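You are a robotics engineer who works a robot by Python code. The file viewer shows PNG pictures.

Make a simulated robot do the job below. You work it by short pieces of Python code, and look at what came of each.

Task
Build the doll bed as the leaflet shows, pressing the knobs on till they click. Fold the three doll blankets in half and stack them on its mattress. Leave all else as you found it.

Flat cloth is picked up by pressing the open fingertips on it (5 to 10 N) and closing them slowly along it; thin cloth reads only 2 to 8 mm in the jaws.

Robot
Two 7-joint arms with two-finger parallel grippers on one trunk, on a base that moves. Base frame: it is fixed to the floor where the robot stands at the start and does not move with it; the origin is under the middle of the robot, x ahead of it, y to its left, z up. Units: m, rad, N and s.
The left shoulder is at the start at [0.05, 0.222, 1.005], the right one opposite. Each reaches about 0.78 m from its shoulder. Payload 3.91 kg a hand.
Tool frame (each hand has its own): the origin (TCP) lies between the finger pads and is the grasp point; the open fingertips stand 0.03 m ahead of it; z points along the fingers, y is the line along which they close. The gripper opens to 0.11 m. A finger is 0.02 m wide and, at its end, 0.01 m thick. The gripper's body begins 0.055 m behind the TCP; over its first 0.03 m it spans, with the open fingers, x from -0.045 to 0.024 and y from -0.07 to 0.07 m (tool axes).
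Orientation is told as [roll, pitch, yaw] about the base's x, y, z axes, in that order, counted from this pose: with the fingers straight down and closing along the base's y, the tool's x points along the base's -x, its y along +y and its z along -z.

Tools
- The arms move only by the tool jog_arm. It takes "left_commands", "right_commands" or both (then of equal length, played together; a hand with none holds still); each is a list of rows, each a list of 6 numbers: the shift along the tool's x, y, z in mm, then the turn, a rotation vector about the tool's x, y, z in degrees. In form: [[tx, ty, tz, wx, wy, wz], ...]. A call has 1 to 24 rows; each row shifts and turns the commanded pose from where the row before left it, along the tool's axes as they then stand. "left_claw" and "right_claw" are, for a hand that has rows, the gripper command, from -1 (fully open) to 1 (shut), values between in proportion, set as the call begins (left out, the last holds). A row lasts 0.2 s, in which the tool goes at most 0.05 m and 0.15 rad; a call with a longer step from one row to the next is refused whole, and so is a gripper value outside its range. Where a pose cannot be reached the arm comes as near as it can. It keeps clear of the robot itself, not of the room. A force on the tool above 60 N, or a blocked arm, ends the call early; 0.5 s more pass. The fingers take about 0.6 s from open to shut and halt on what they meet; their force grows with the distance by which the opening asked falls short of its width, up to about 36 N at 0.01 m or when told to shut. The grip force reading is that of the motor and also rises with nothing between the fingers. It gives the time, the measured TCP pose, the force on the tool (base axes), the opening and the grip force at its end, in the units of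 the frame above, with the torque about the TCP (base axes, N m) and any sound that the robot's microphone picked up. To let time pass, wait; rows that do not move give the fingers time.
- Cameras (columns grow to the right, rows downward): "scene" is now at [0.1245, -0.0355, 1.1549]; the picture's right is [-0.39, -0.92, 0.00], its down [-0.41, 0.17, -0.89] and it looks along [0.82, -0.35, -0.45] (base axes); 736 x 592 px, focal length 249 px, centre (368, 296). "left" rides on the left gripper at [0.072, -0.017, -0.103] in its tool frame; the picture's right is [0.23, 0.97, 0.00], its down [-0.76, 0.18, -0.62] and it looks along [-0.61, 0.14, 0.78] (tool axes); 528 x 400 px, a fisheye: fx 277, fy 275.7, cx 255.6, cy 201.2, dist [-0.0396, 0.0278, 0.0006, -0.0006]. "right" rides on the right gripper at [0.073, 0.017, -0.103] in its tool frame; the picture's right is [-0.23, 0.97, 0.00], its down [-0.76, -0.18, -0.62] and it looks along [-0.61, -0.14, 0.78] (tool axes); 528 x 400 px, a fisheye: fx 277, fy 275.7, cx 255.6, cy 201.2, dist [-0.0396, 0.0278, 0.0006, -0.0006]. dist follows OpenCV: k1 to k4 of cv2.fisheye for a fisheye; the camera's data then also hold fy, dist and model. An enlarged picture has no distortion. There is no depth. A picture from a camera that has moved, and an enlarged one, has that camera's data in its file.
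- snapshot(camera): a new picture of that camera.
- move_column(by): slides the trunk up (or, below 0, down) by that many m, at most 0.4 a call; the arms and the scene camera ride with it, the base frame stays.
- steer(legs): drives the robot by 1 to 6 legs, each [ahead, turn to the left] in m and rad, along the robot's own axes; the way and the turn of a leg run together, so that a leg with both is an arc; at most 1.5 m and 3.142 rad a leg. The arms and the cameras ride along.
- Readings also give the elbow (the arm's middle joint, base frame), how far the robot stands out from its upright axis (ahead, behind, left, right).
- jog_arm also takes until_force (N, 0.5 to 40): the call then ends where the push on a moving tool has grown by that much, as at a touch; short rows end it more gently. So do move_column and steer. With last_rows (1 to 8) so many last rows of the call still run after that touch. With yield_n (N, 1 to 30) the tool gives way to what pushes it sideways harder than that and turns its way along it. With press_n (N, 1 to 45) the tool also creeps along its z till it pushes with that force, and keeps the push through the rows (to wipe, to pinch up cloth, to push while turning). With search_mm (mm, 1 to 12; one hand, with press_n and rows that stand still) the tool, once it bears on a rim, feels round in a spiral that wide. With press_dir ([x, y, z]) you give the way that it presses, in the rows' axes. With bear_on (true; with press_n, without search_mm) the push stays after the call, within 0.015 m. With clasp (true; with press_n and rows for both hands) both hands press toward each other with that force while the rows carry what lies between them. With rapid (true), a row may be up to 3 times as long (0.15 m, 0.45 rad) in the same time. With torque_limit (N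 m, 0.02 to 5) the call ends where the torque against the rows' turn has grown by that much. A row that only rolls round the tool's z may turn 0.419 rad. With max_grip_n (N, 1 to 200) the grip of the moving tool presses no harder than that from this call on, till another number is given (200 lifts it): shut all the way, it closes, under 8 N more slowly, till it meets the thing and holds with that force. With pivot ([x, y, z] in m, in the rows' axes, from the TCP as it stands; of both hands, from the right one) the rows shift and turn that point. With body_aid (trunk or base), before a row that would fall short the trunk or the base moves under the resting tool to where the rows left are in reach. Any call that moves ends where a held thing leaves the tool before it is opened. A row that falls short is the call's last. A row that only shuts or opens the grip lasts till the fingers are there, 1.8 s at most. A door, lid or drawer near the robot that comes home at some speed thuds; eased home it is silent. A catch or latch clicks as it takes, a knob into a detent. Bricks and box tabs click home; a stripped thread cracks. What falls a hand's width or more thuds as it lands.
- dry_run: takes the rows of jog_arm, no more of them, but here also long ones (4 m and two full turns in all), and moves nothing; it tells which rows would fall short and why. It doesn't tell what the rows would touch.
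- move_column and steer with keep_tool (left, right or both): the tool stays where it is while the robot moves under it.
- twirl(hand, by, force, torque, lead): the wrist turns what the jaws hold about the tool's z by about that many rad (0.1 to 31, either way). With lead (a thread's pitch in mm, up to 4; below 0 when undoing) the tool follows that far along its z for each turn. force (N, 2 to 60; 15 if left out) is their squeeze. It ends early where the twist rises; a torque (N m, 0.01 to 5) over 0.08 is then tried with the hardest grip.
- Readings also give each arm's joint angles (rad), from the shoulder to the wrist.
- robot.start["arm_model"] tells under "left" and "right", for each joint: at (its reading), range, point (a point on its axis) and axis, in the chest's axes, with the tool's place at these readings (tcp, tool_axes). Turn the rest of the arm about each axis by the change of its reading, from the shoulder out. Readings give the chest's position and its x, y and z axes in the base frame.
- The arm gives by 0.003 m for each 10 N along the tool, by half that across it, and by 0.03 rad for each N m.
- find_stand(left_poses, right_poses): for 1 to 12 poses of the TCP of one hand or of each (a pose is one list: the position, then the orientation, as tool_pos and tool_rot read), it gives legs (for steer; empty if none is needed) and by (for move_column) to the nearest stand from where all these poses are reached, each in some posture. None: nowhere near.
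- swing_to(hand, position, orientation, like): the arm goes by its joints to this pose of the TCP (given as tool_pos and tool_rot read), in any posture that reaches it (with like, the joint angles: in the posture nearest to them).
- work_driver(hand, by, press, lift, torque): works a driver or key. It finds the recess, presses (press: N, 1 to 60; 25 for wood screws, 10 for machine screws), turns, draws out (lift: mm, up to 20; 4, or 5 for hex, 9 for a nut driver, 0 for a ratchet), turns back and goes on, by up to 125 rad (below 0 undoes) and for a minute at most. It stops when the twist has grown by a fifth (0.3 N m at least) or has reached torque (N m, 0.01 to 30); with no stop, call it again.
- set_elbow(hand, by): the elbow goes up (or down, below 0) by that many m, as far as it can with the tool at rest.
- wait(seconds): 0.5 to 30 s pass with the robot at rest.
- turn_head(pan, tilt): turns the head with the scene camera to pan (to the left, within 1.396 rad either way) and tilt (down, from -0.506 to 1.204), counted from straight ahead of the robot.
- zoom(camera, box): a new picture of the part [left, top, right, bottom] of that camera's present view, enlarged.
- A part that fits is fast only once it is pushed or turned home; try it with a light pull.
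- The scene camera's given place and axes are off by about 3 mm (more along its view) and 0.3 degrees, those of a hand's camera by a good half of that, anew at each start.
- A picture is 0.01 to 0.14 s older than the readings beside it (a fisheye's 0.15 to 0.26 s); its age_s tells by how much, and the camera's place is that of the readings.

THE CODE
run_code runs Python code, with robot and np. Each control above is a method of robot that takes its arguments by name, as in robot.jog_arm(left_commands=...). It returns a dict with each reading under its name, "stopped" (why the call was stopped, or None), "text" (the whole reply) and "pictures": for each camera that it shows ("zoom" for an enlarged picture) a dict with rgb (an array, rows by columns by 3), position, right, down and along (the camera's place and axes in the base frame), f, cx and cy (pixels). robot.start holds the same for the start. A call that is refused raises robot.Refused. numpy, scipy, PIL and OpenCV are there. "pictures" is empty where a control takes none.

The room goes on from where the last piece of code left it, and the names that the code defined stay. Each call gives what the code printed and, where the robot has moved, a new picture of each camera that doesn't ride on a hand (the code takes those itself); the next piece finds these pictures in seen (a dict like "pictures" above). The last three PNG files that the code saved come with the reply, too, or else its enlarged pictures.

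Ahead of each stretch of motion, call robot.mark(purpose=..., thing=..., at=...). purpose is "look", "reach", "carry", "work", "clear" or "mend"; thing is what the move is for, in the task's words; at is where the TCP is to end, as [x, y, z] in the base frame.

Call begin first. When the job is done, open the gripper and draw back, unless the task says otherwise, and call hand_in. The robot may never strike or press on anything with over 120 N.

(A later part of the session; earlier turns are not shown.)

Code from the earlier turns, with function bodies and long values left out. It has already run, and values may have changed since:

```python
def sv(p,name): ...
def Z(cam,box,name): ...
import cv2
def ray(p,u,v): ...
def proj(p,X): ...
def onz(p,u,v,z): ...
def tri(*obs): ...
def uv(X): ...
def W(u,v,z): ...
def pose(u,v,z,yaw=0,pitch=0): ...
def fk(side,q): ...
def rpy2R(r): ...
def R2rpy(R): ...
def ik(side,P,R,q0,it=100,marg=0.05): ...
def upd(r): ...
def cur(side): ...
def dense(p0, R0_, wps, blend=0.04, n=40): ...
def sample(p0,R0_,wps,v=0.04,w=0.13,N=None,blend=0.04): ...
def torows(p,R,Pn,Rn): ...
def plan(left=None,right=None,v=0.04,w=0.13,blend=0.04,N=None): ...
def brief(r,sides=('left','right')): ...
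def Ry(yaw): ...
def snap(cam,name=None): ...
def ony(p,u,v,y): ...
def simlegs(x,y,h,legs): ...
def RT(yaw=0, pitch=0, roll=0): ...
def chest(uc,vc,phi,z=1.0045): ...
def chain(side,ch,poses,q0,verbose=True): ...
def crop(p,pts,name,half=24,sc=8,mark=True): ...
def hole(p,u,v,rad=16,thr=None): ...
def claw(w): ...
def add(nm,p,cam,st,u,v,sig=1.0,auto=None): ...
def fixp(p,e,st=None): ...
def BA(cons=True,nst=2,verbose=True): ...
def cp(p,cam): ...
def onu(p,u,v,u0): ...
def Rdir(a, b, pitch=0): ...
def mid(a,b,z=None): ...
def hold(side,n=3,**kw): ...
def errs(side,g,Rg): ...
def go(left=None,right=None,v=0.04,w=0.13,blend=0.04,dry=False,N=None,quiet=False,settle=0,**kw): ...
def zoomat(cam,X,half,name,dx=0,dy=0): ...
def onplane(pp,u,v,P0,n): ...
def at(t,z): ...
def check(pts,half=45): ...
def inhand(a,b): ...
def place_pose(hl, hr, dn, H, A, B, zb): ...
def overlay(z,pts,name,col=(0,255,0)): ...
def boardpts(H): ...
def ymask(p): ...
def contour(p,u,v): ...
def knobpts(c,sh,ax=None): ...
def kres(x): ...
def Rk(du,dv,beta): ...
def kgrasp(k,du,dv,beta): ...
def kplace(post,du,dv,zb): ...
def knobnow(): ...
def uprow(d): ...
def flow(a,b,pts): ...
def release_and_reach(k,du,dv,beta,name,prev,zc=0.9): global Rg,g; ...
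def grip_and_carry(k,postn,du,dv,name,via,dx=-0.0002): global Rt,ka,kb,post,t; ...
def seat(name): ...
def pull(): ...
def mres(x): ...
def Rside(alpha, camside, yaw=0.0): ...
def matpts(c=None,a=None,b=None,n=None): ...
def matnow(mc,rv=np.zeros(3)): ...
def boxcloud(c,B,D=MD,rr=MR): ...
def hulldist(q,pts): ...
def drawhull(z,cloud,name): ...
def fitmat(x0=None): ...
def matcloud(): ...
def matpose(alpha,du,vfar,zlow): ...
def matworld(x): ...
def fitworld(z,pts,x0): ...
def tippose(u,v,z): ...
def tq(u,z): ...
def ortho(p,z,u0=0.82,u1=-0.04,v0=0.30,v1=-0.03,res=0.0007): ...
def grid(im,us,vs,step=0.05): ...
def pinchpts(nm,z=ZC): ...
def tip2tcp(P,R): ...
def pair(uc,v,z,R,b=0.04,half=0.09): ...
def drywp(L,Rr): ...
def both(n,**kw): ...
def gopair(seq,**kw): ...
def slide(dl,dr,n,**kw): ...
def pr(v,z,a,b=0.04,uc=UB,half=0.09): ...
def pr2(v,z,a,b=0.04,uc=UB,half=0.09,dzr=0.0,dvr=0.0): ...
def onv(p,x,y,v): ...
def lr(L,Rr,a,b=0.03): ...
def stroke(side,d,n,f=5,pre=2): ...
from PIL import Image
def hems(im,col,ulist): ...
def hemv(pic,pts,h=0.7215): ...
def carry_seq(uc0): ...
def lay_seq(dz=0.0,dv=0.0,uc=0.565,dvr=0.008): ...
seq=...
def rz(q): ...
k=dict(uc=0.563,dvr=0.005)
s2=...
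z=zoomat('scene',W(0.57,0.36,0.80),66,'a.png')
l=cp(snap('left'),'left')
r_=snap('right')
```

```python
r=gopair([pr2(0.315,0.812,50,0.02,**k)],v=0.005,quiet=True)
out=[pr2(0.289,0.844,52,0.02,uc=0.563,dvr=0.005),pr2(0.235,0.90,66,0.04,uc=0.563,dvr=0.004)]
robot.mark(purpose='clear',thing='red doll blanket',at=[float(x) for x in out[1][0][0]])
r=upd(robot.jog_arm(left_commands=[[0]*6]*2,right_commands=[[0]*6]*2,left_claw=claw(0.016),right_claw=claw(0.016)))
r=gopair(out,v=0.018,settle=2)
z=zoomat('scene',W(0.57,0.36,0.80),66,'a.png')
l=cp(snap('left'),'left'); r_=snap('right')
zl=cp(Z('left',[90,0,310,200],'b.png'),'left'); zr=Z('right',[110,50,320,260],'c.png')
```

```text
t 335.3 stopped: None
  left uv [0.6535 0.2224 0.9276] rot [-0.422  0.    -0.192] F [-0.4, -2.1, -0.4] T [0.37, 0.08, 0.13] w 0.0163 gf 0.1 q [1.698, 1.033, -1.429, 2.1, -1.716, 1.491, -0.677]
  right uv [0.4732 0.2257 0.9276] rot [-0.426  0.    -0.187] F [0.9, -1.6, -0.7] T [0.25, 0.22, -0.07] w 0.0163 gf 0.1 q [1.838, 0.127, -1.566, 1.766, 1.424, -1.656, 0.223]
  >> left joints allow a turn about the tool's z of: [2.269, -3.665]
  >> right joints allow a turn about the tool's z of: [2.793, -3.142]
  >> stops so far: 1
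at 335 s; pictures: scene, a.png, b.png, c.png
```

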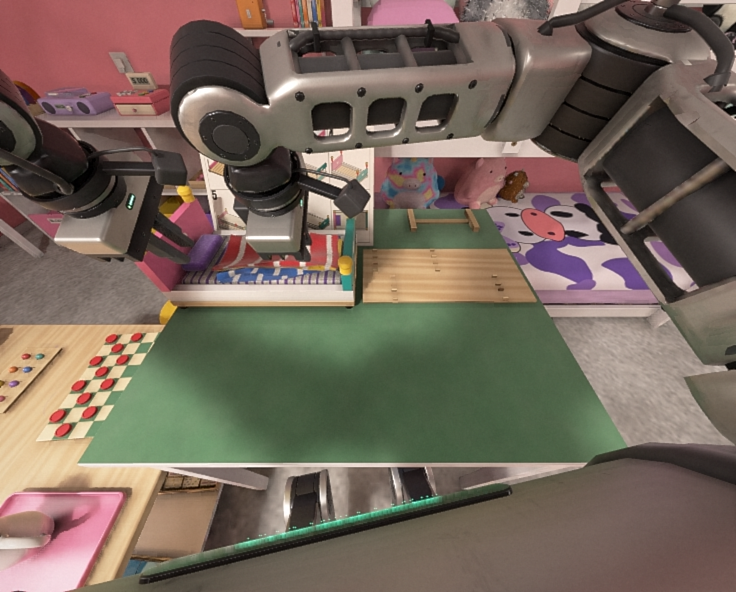

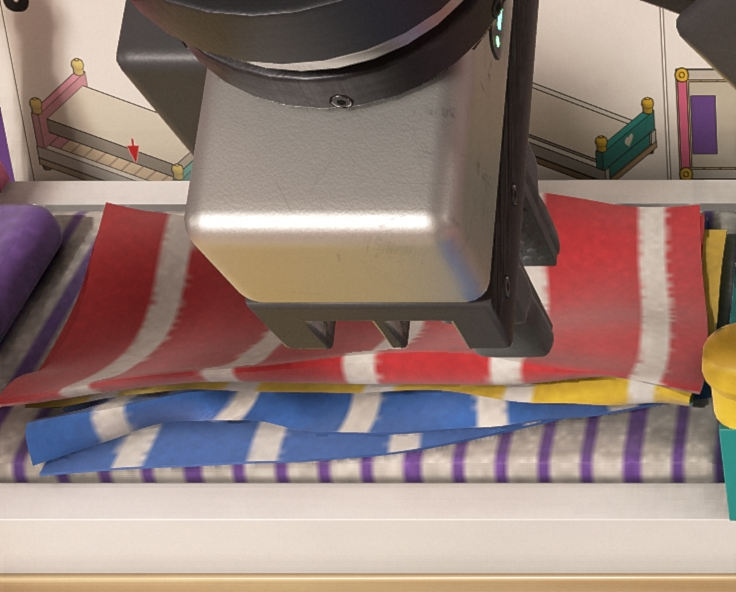

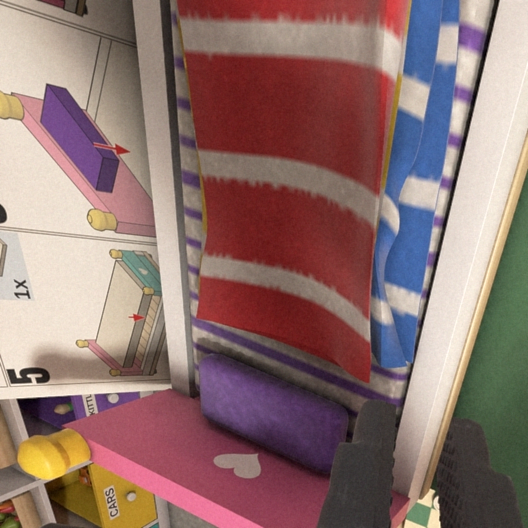

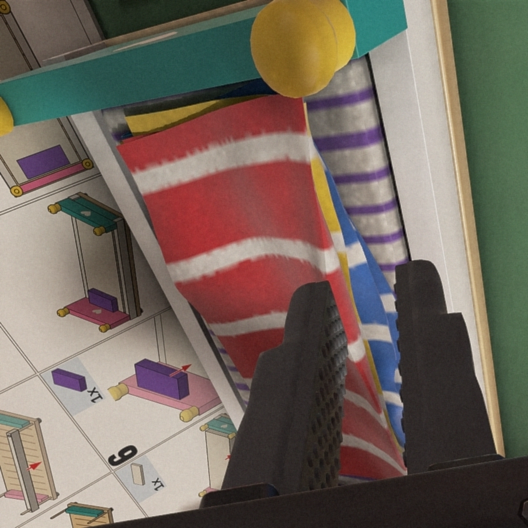

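```python
for n,a,pic,b in [('far L corner',(106,203),zl,(198,318)),('fold L end',(-3,405),zl,(369,381)),('far R corner',(700,206),zr,(119,145)),('hem S5',(652,207),zr,(136,182)),('fold S5',(655,372),zr,(308,147)),('crease S4',(505,358),zr,(322,258)),('foot S4',(507,384),zr,(338,263)),('crease S3',(358,352),zl,(381,50)),('foot S3',(362,382),zl,(402,57)),('crease S2',(208,370),zl,(374,212)),('Y far R',(727,230),zr,(127,116))]:
    X,e=tri((z,*a),(pic,*b)); print(n,uv(X),e)
zl2=cp(Z('left',[150,90,270,170],'b.png'),'left'); zr2=Z('right',[140,75,260,160],'c.png')
```

```text
far L corner [0.69   0.4157 0.8057] [0.0002, 0.0002]
fold L end [0.6876 0.2993 0.802 ] [0.0006, 0.0006]
far R corner [0.4518 0.4426 0.7855] [0.001, 0.001]
hem S5 [0.4737 0.4489 0.7808] [0.001, 0.001]
fold S5 [0.4547 0.3034 0.8147] [0.0022, 0.0022]
crease S4 [0.5103 0.32   0.8062] [0.0005, 0.0005]
foot S4 [0.5109 0.311  0.8042] [0.0035, 0.0035]
crease S3 [0.5582 0.3111 0.8166] [0.0003, 0.0003]
foot S3 [0.5579 0.3065 0.8071] [0.0009, 0.0009]
crease S2 [0.6085 0.3039 0.8154] [0.0014, 0.0014]
Y far R [0.4403 0.4369 0.7769] [0.0009, 0.0009]
at 335 s; pictures: b.png, c.png
```

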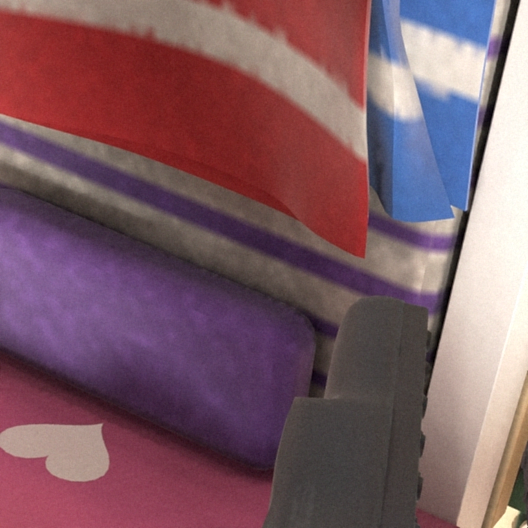

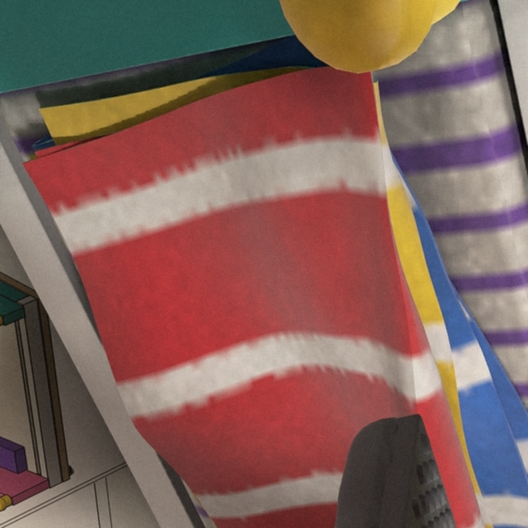

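```python
Rf=Rside(80,-1)
Lw=[(tip2tcp(W(0.70,0.10,0.93),Rf),Rf)]; Rw=[(tip2tcp(W(0.40,0.18,0.925),Rside(75,-1)),Rside(75,-1),0.06),(tip2tcp(W(0.20,0.19,0.93),Rf),Rf)]
go(left=Lw,right=Rw,dry=True)
```

```text
9 rows; every row is in reach
at 335 s; pictures: scene
```

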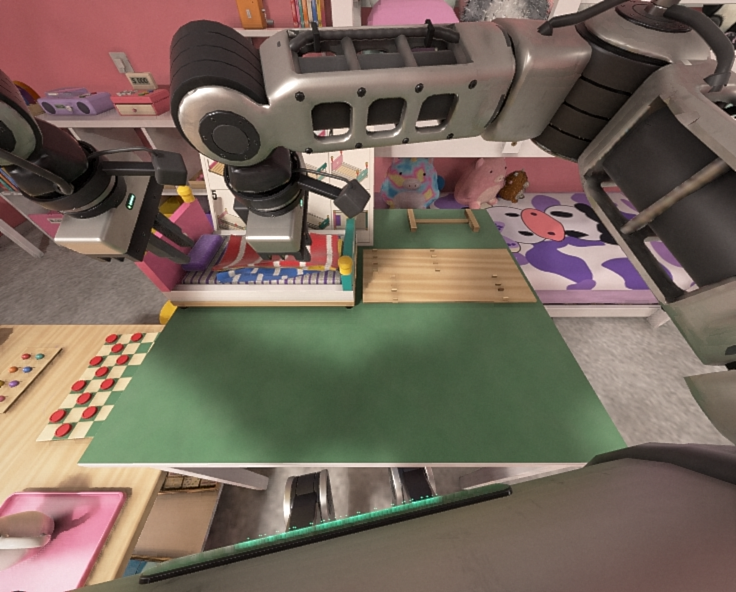

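```python
robot.mark(purpose='clear',thing='doll bed',at=[float(x) for x in Lw[-1][0]])
r=go(left=Lw,right=Rw,v=0.035,left_claw=-1,right_claw=-1,settle=2)
z=zoomat('scene',W(0.60,0.37,0.81),130,'a.png')
z2=zoomat('scene',W(0.57,0.36,0.80),66,'b.png')
z3=Z('scene',[185,105,385,250],'c.png')
```

```text
t 337.8 stopped: None
  left uv [0.699  0.0948 0.9591] rot [-0.178  0.004 -0.187] F [-0.1, 0.3, 0.7] T [-0.1, 0.04, 0.12] w 0.1094 gf 0.1 q [1.803, 1.332, -1.299, 2.281, -1.323, 1.78, -0.757]
  right uv [0.1999 0.1844 0.9604] rot [-0.171  0.005 -0.192] F [1.4, 0.1, 1.0] T [-0.05, 0.21, 0.02] w 0.1099 gf 0.1 q [1.834, 1.098, -1.325, 2.299, 1.817, -1.819, -0.166]
  >> left joints allow a turn about the tool's z of: [2.269, -3.665]
  >> right joints allow a turn about the tool's z of: [3.142, -2.793]
  >> stops so far: 1
at 338 s; pictures: scene, a.png, b.png, c.png
```

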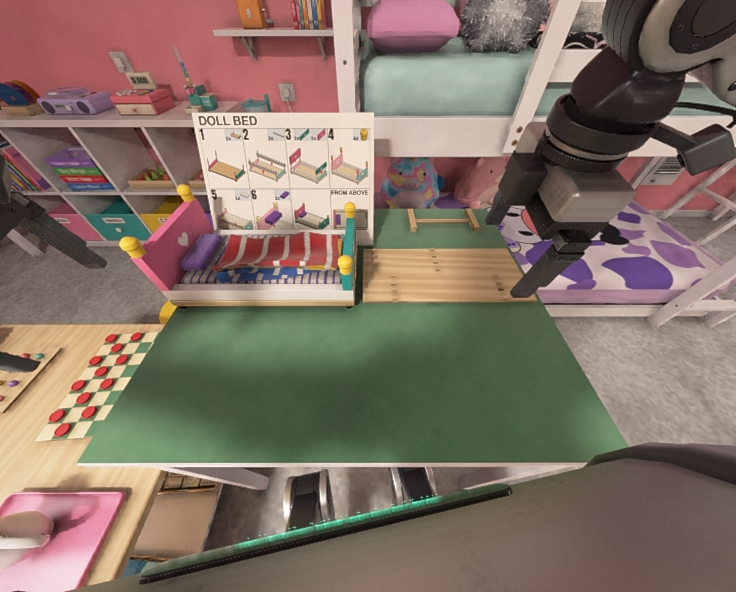

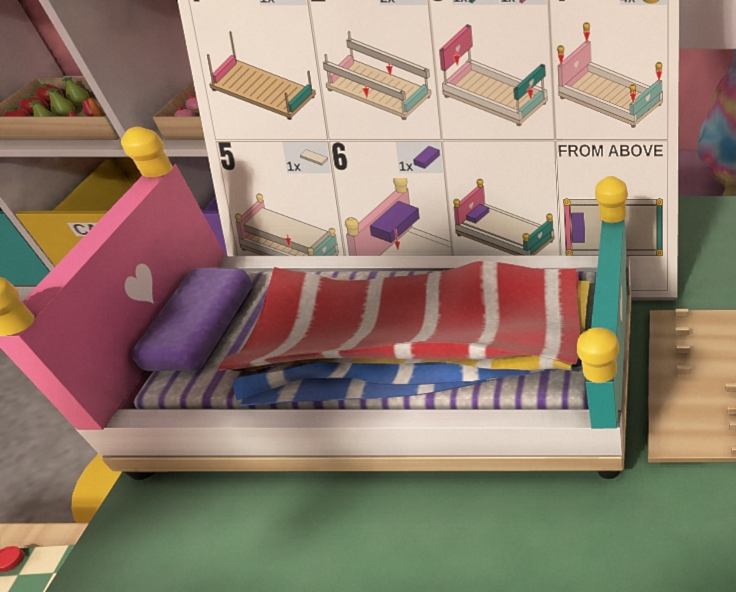

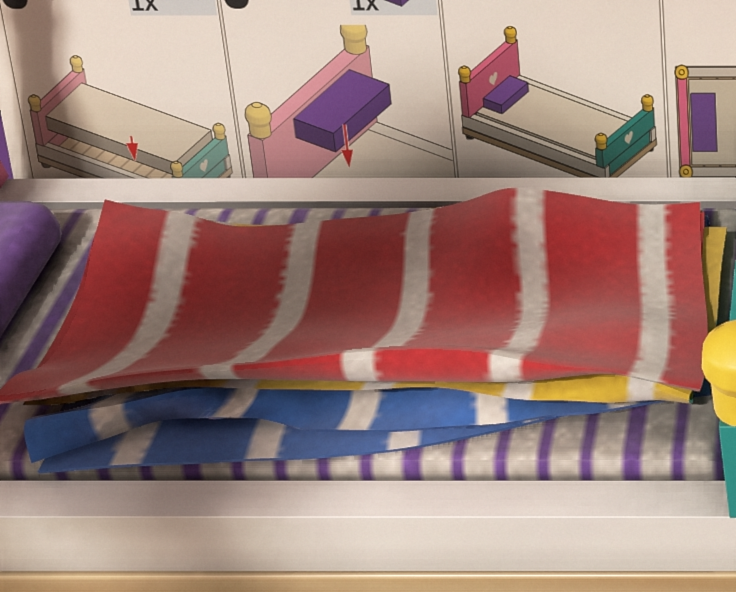

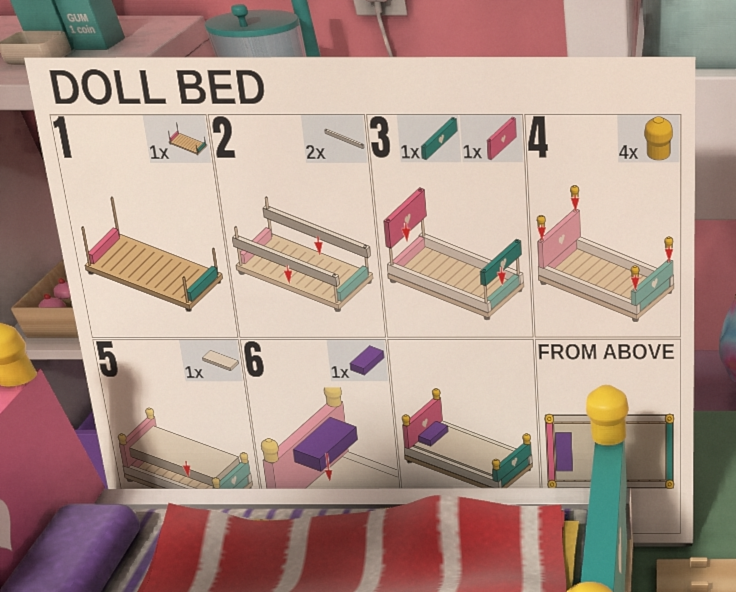

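```python
for n,X in [('foot near',W(0.418,0.276,0.853)),('foot far',W(0.418,0.464,0.853)),('head near',W(0.775,0.275,0.894)),('head far',W(0.775,0.463,0.894))]:
    print(n,np.round(proj(z,X)))
zz=zoomat('scene',W(0.60,0.37,0.82),135,'a.png')
im=zz['rgb'].copy()
for X in [W(0.418,0.276,0.853),W(0.418,0.464,0.853),W(0.775,0.275,0.894),W(0.775,0.463,0.894)]:
    q=np.ravel(proj(zz,X)); cv2.circle(im,(int(q[0]),int(q[1])),3,(0,0,255),-1)
Image.fromarray(im).save('a.png')
l=snap('left','b.png')
```

```text
foot near [597. 335.]
foot far [611. 181.]
head near [-24. 281.]
head far [136. 131.]
at 338 s; pictures: a.png, b.png
```

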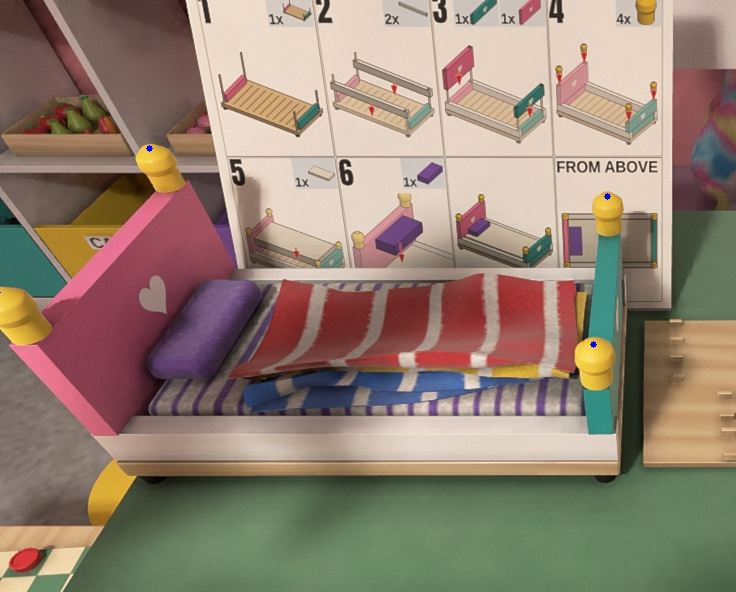

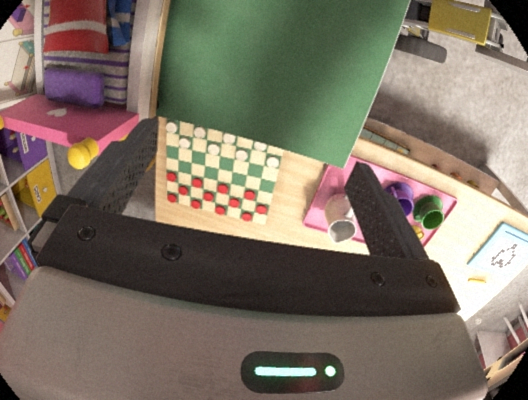

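Request:
hand_in()

```text
Handed in.
```

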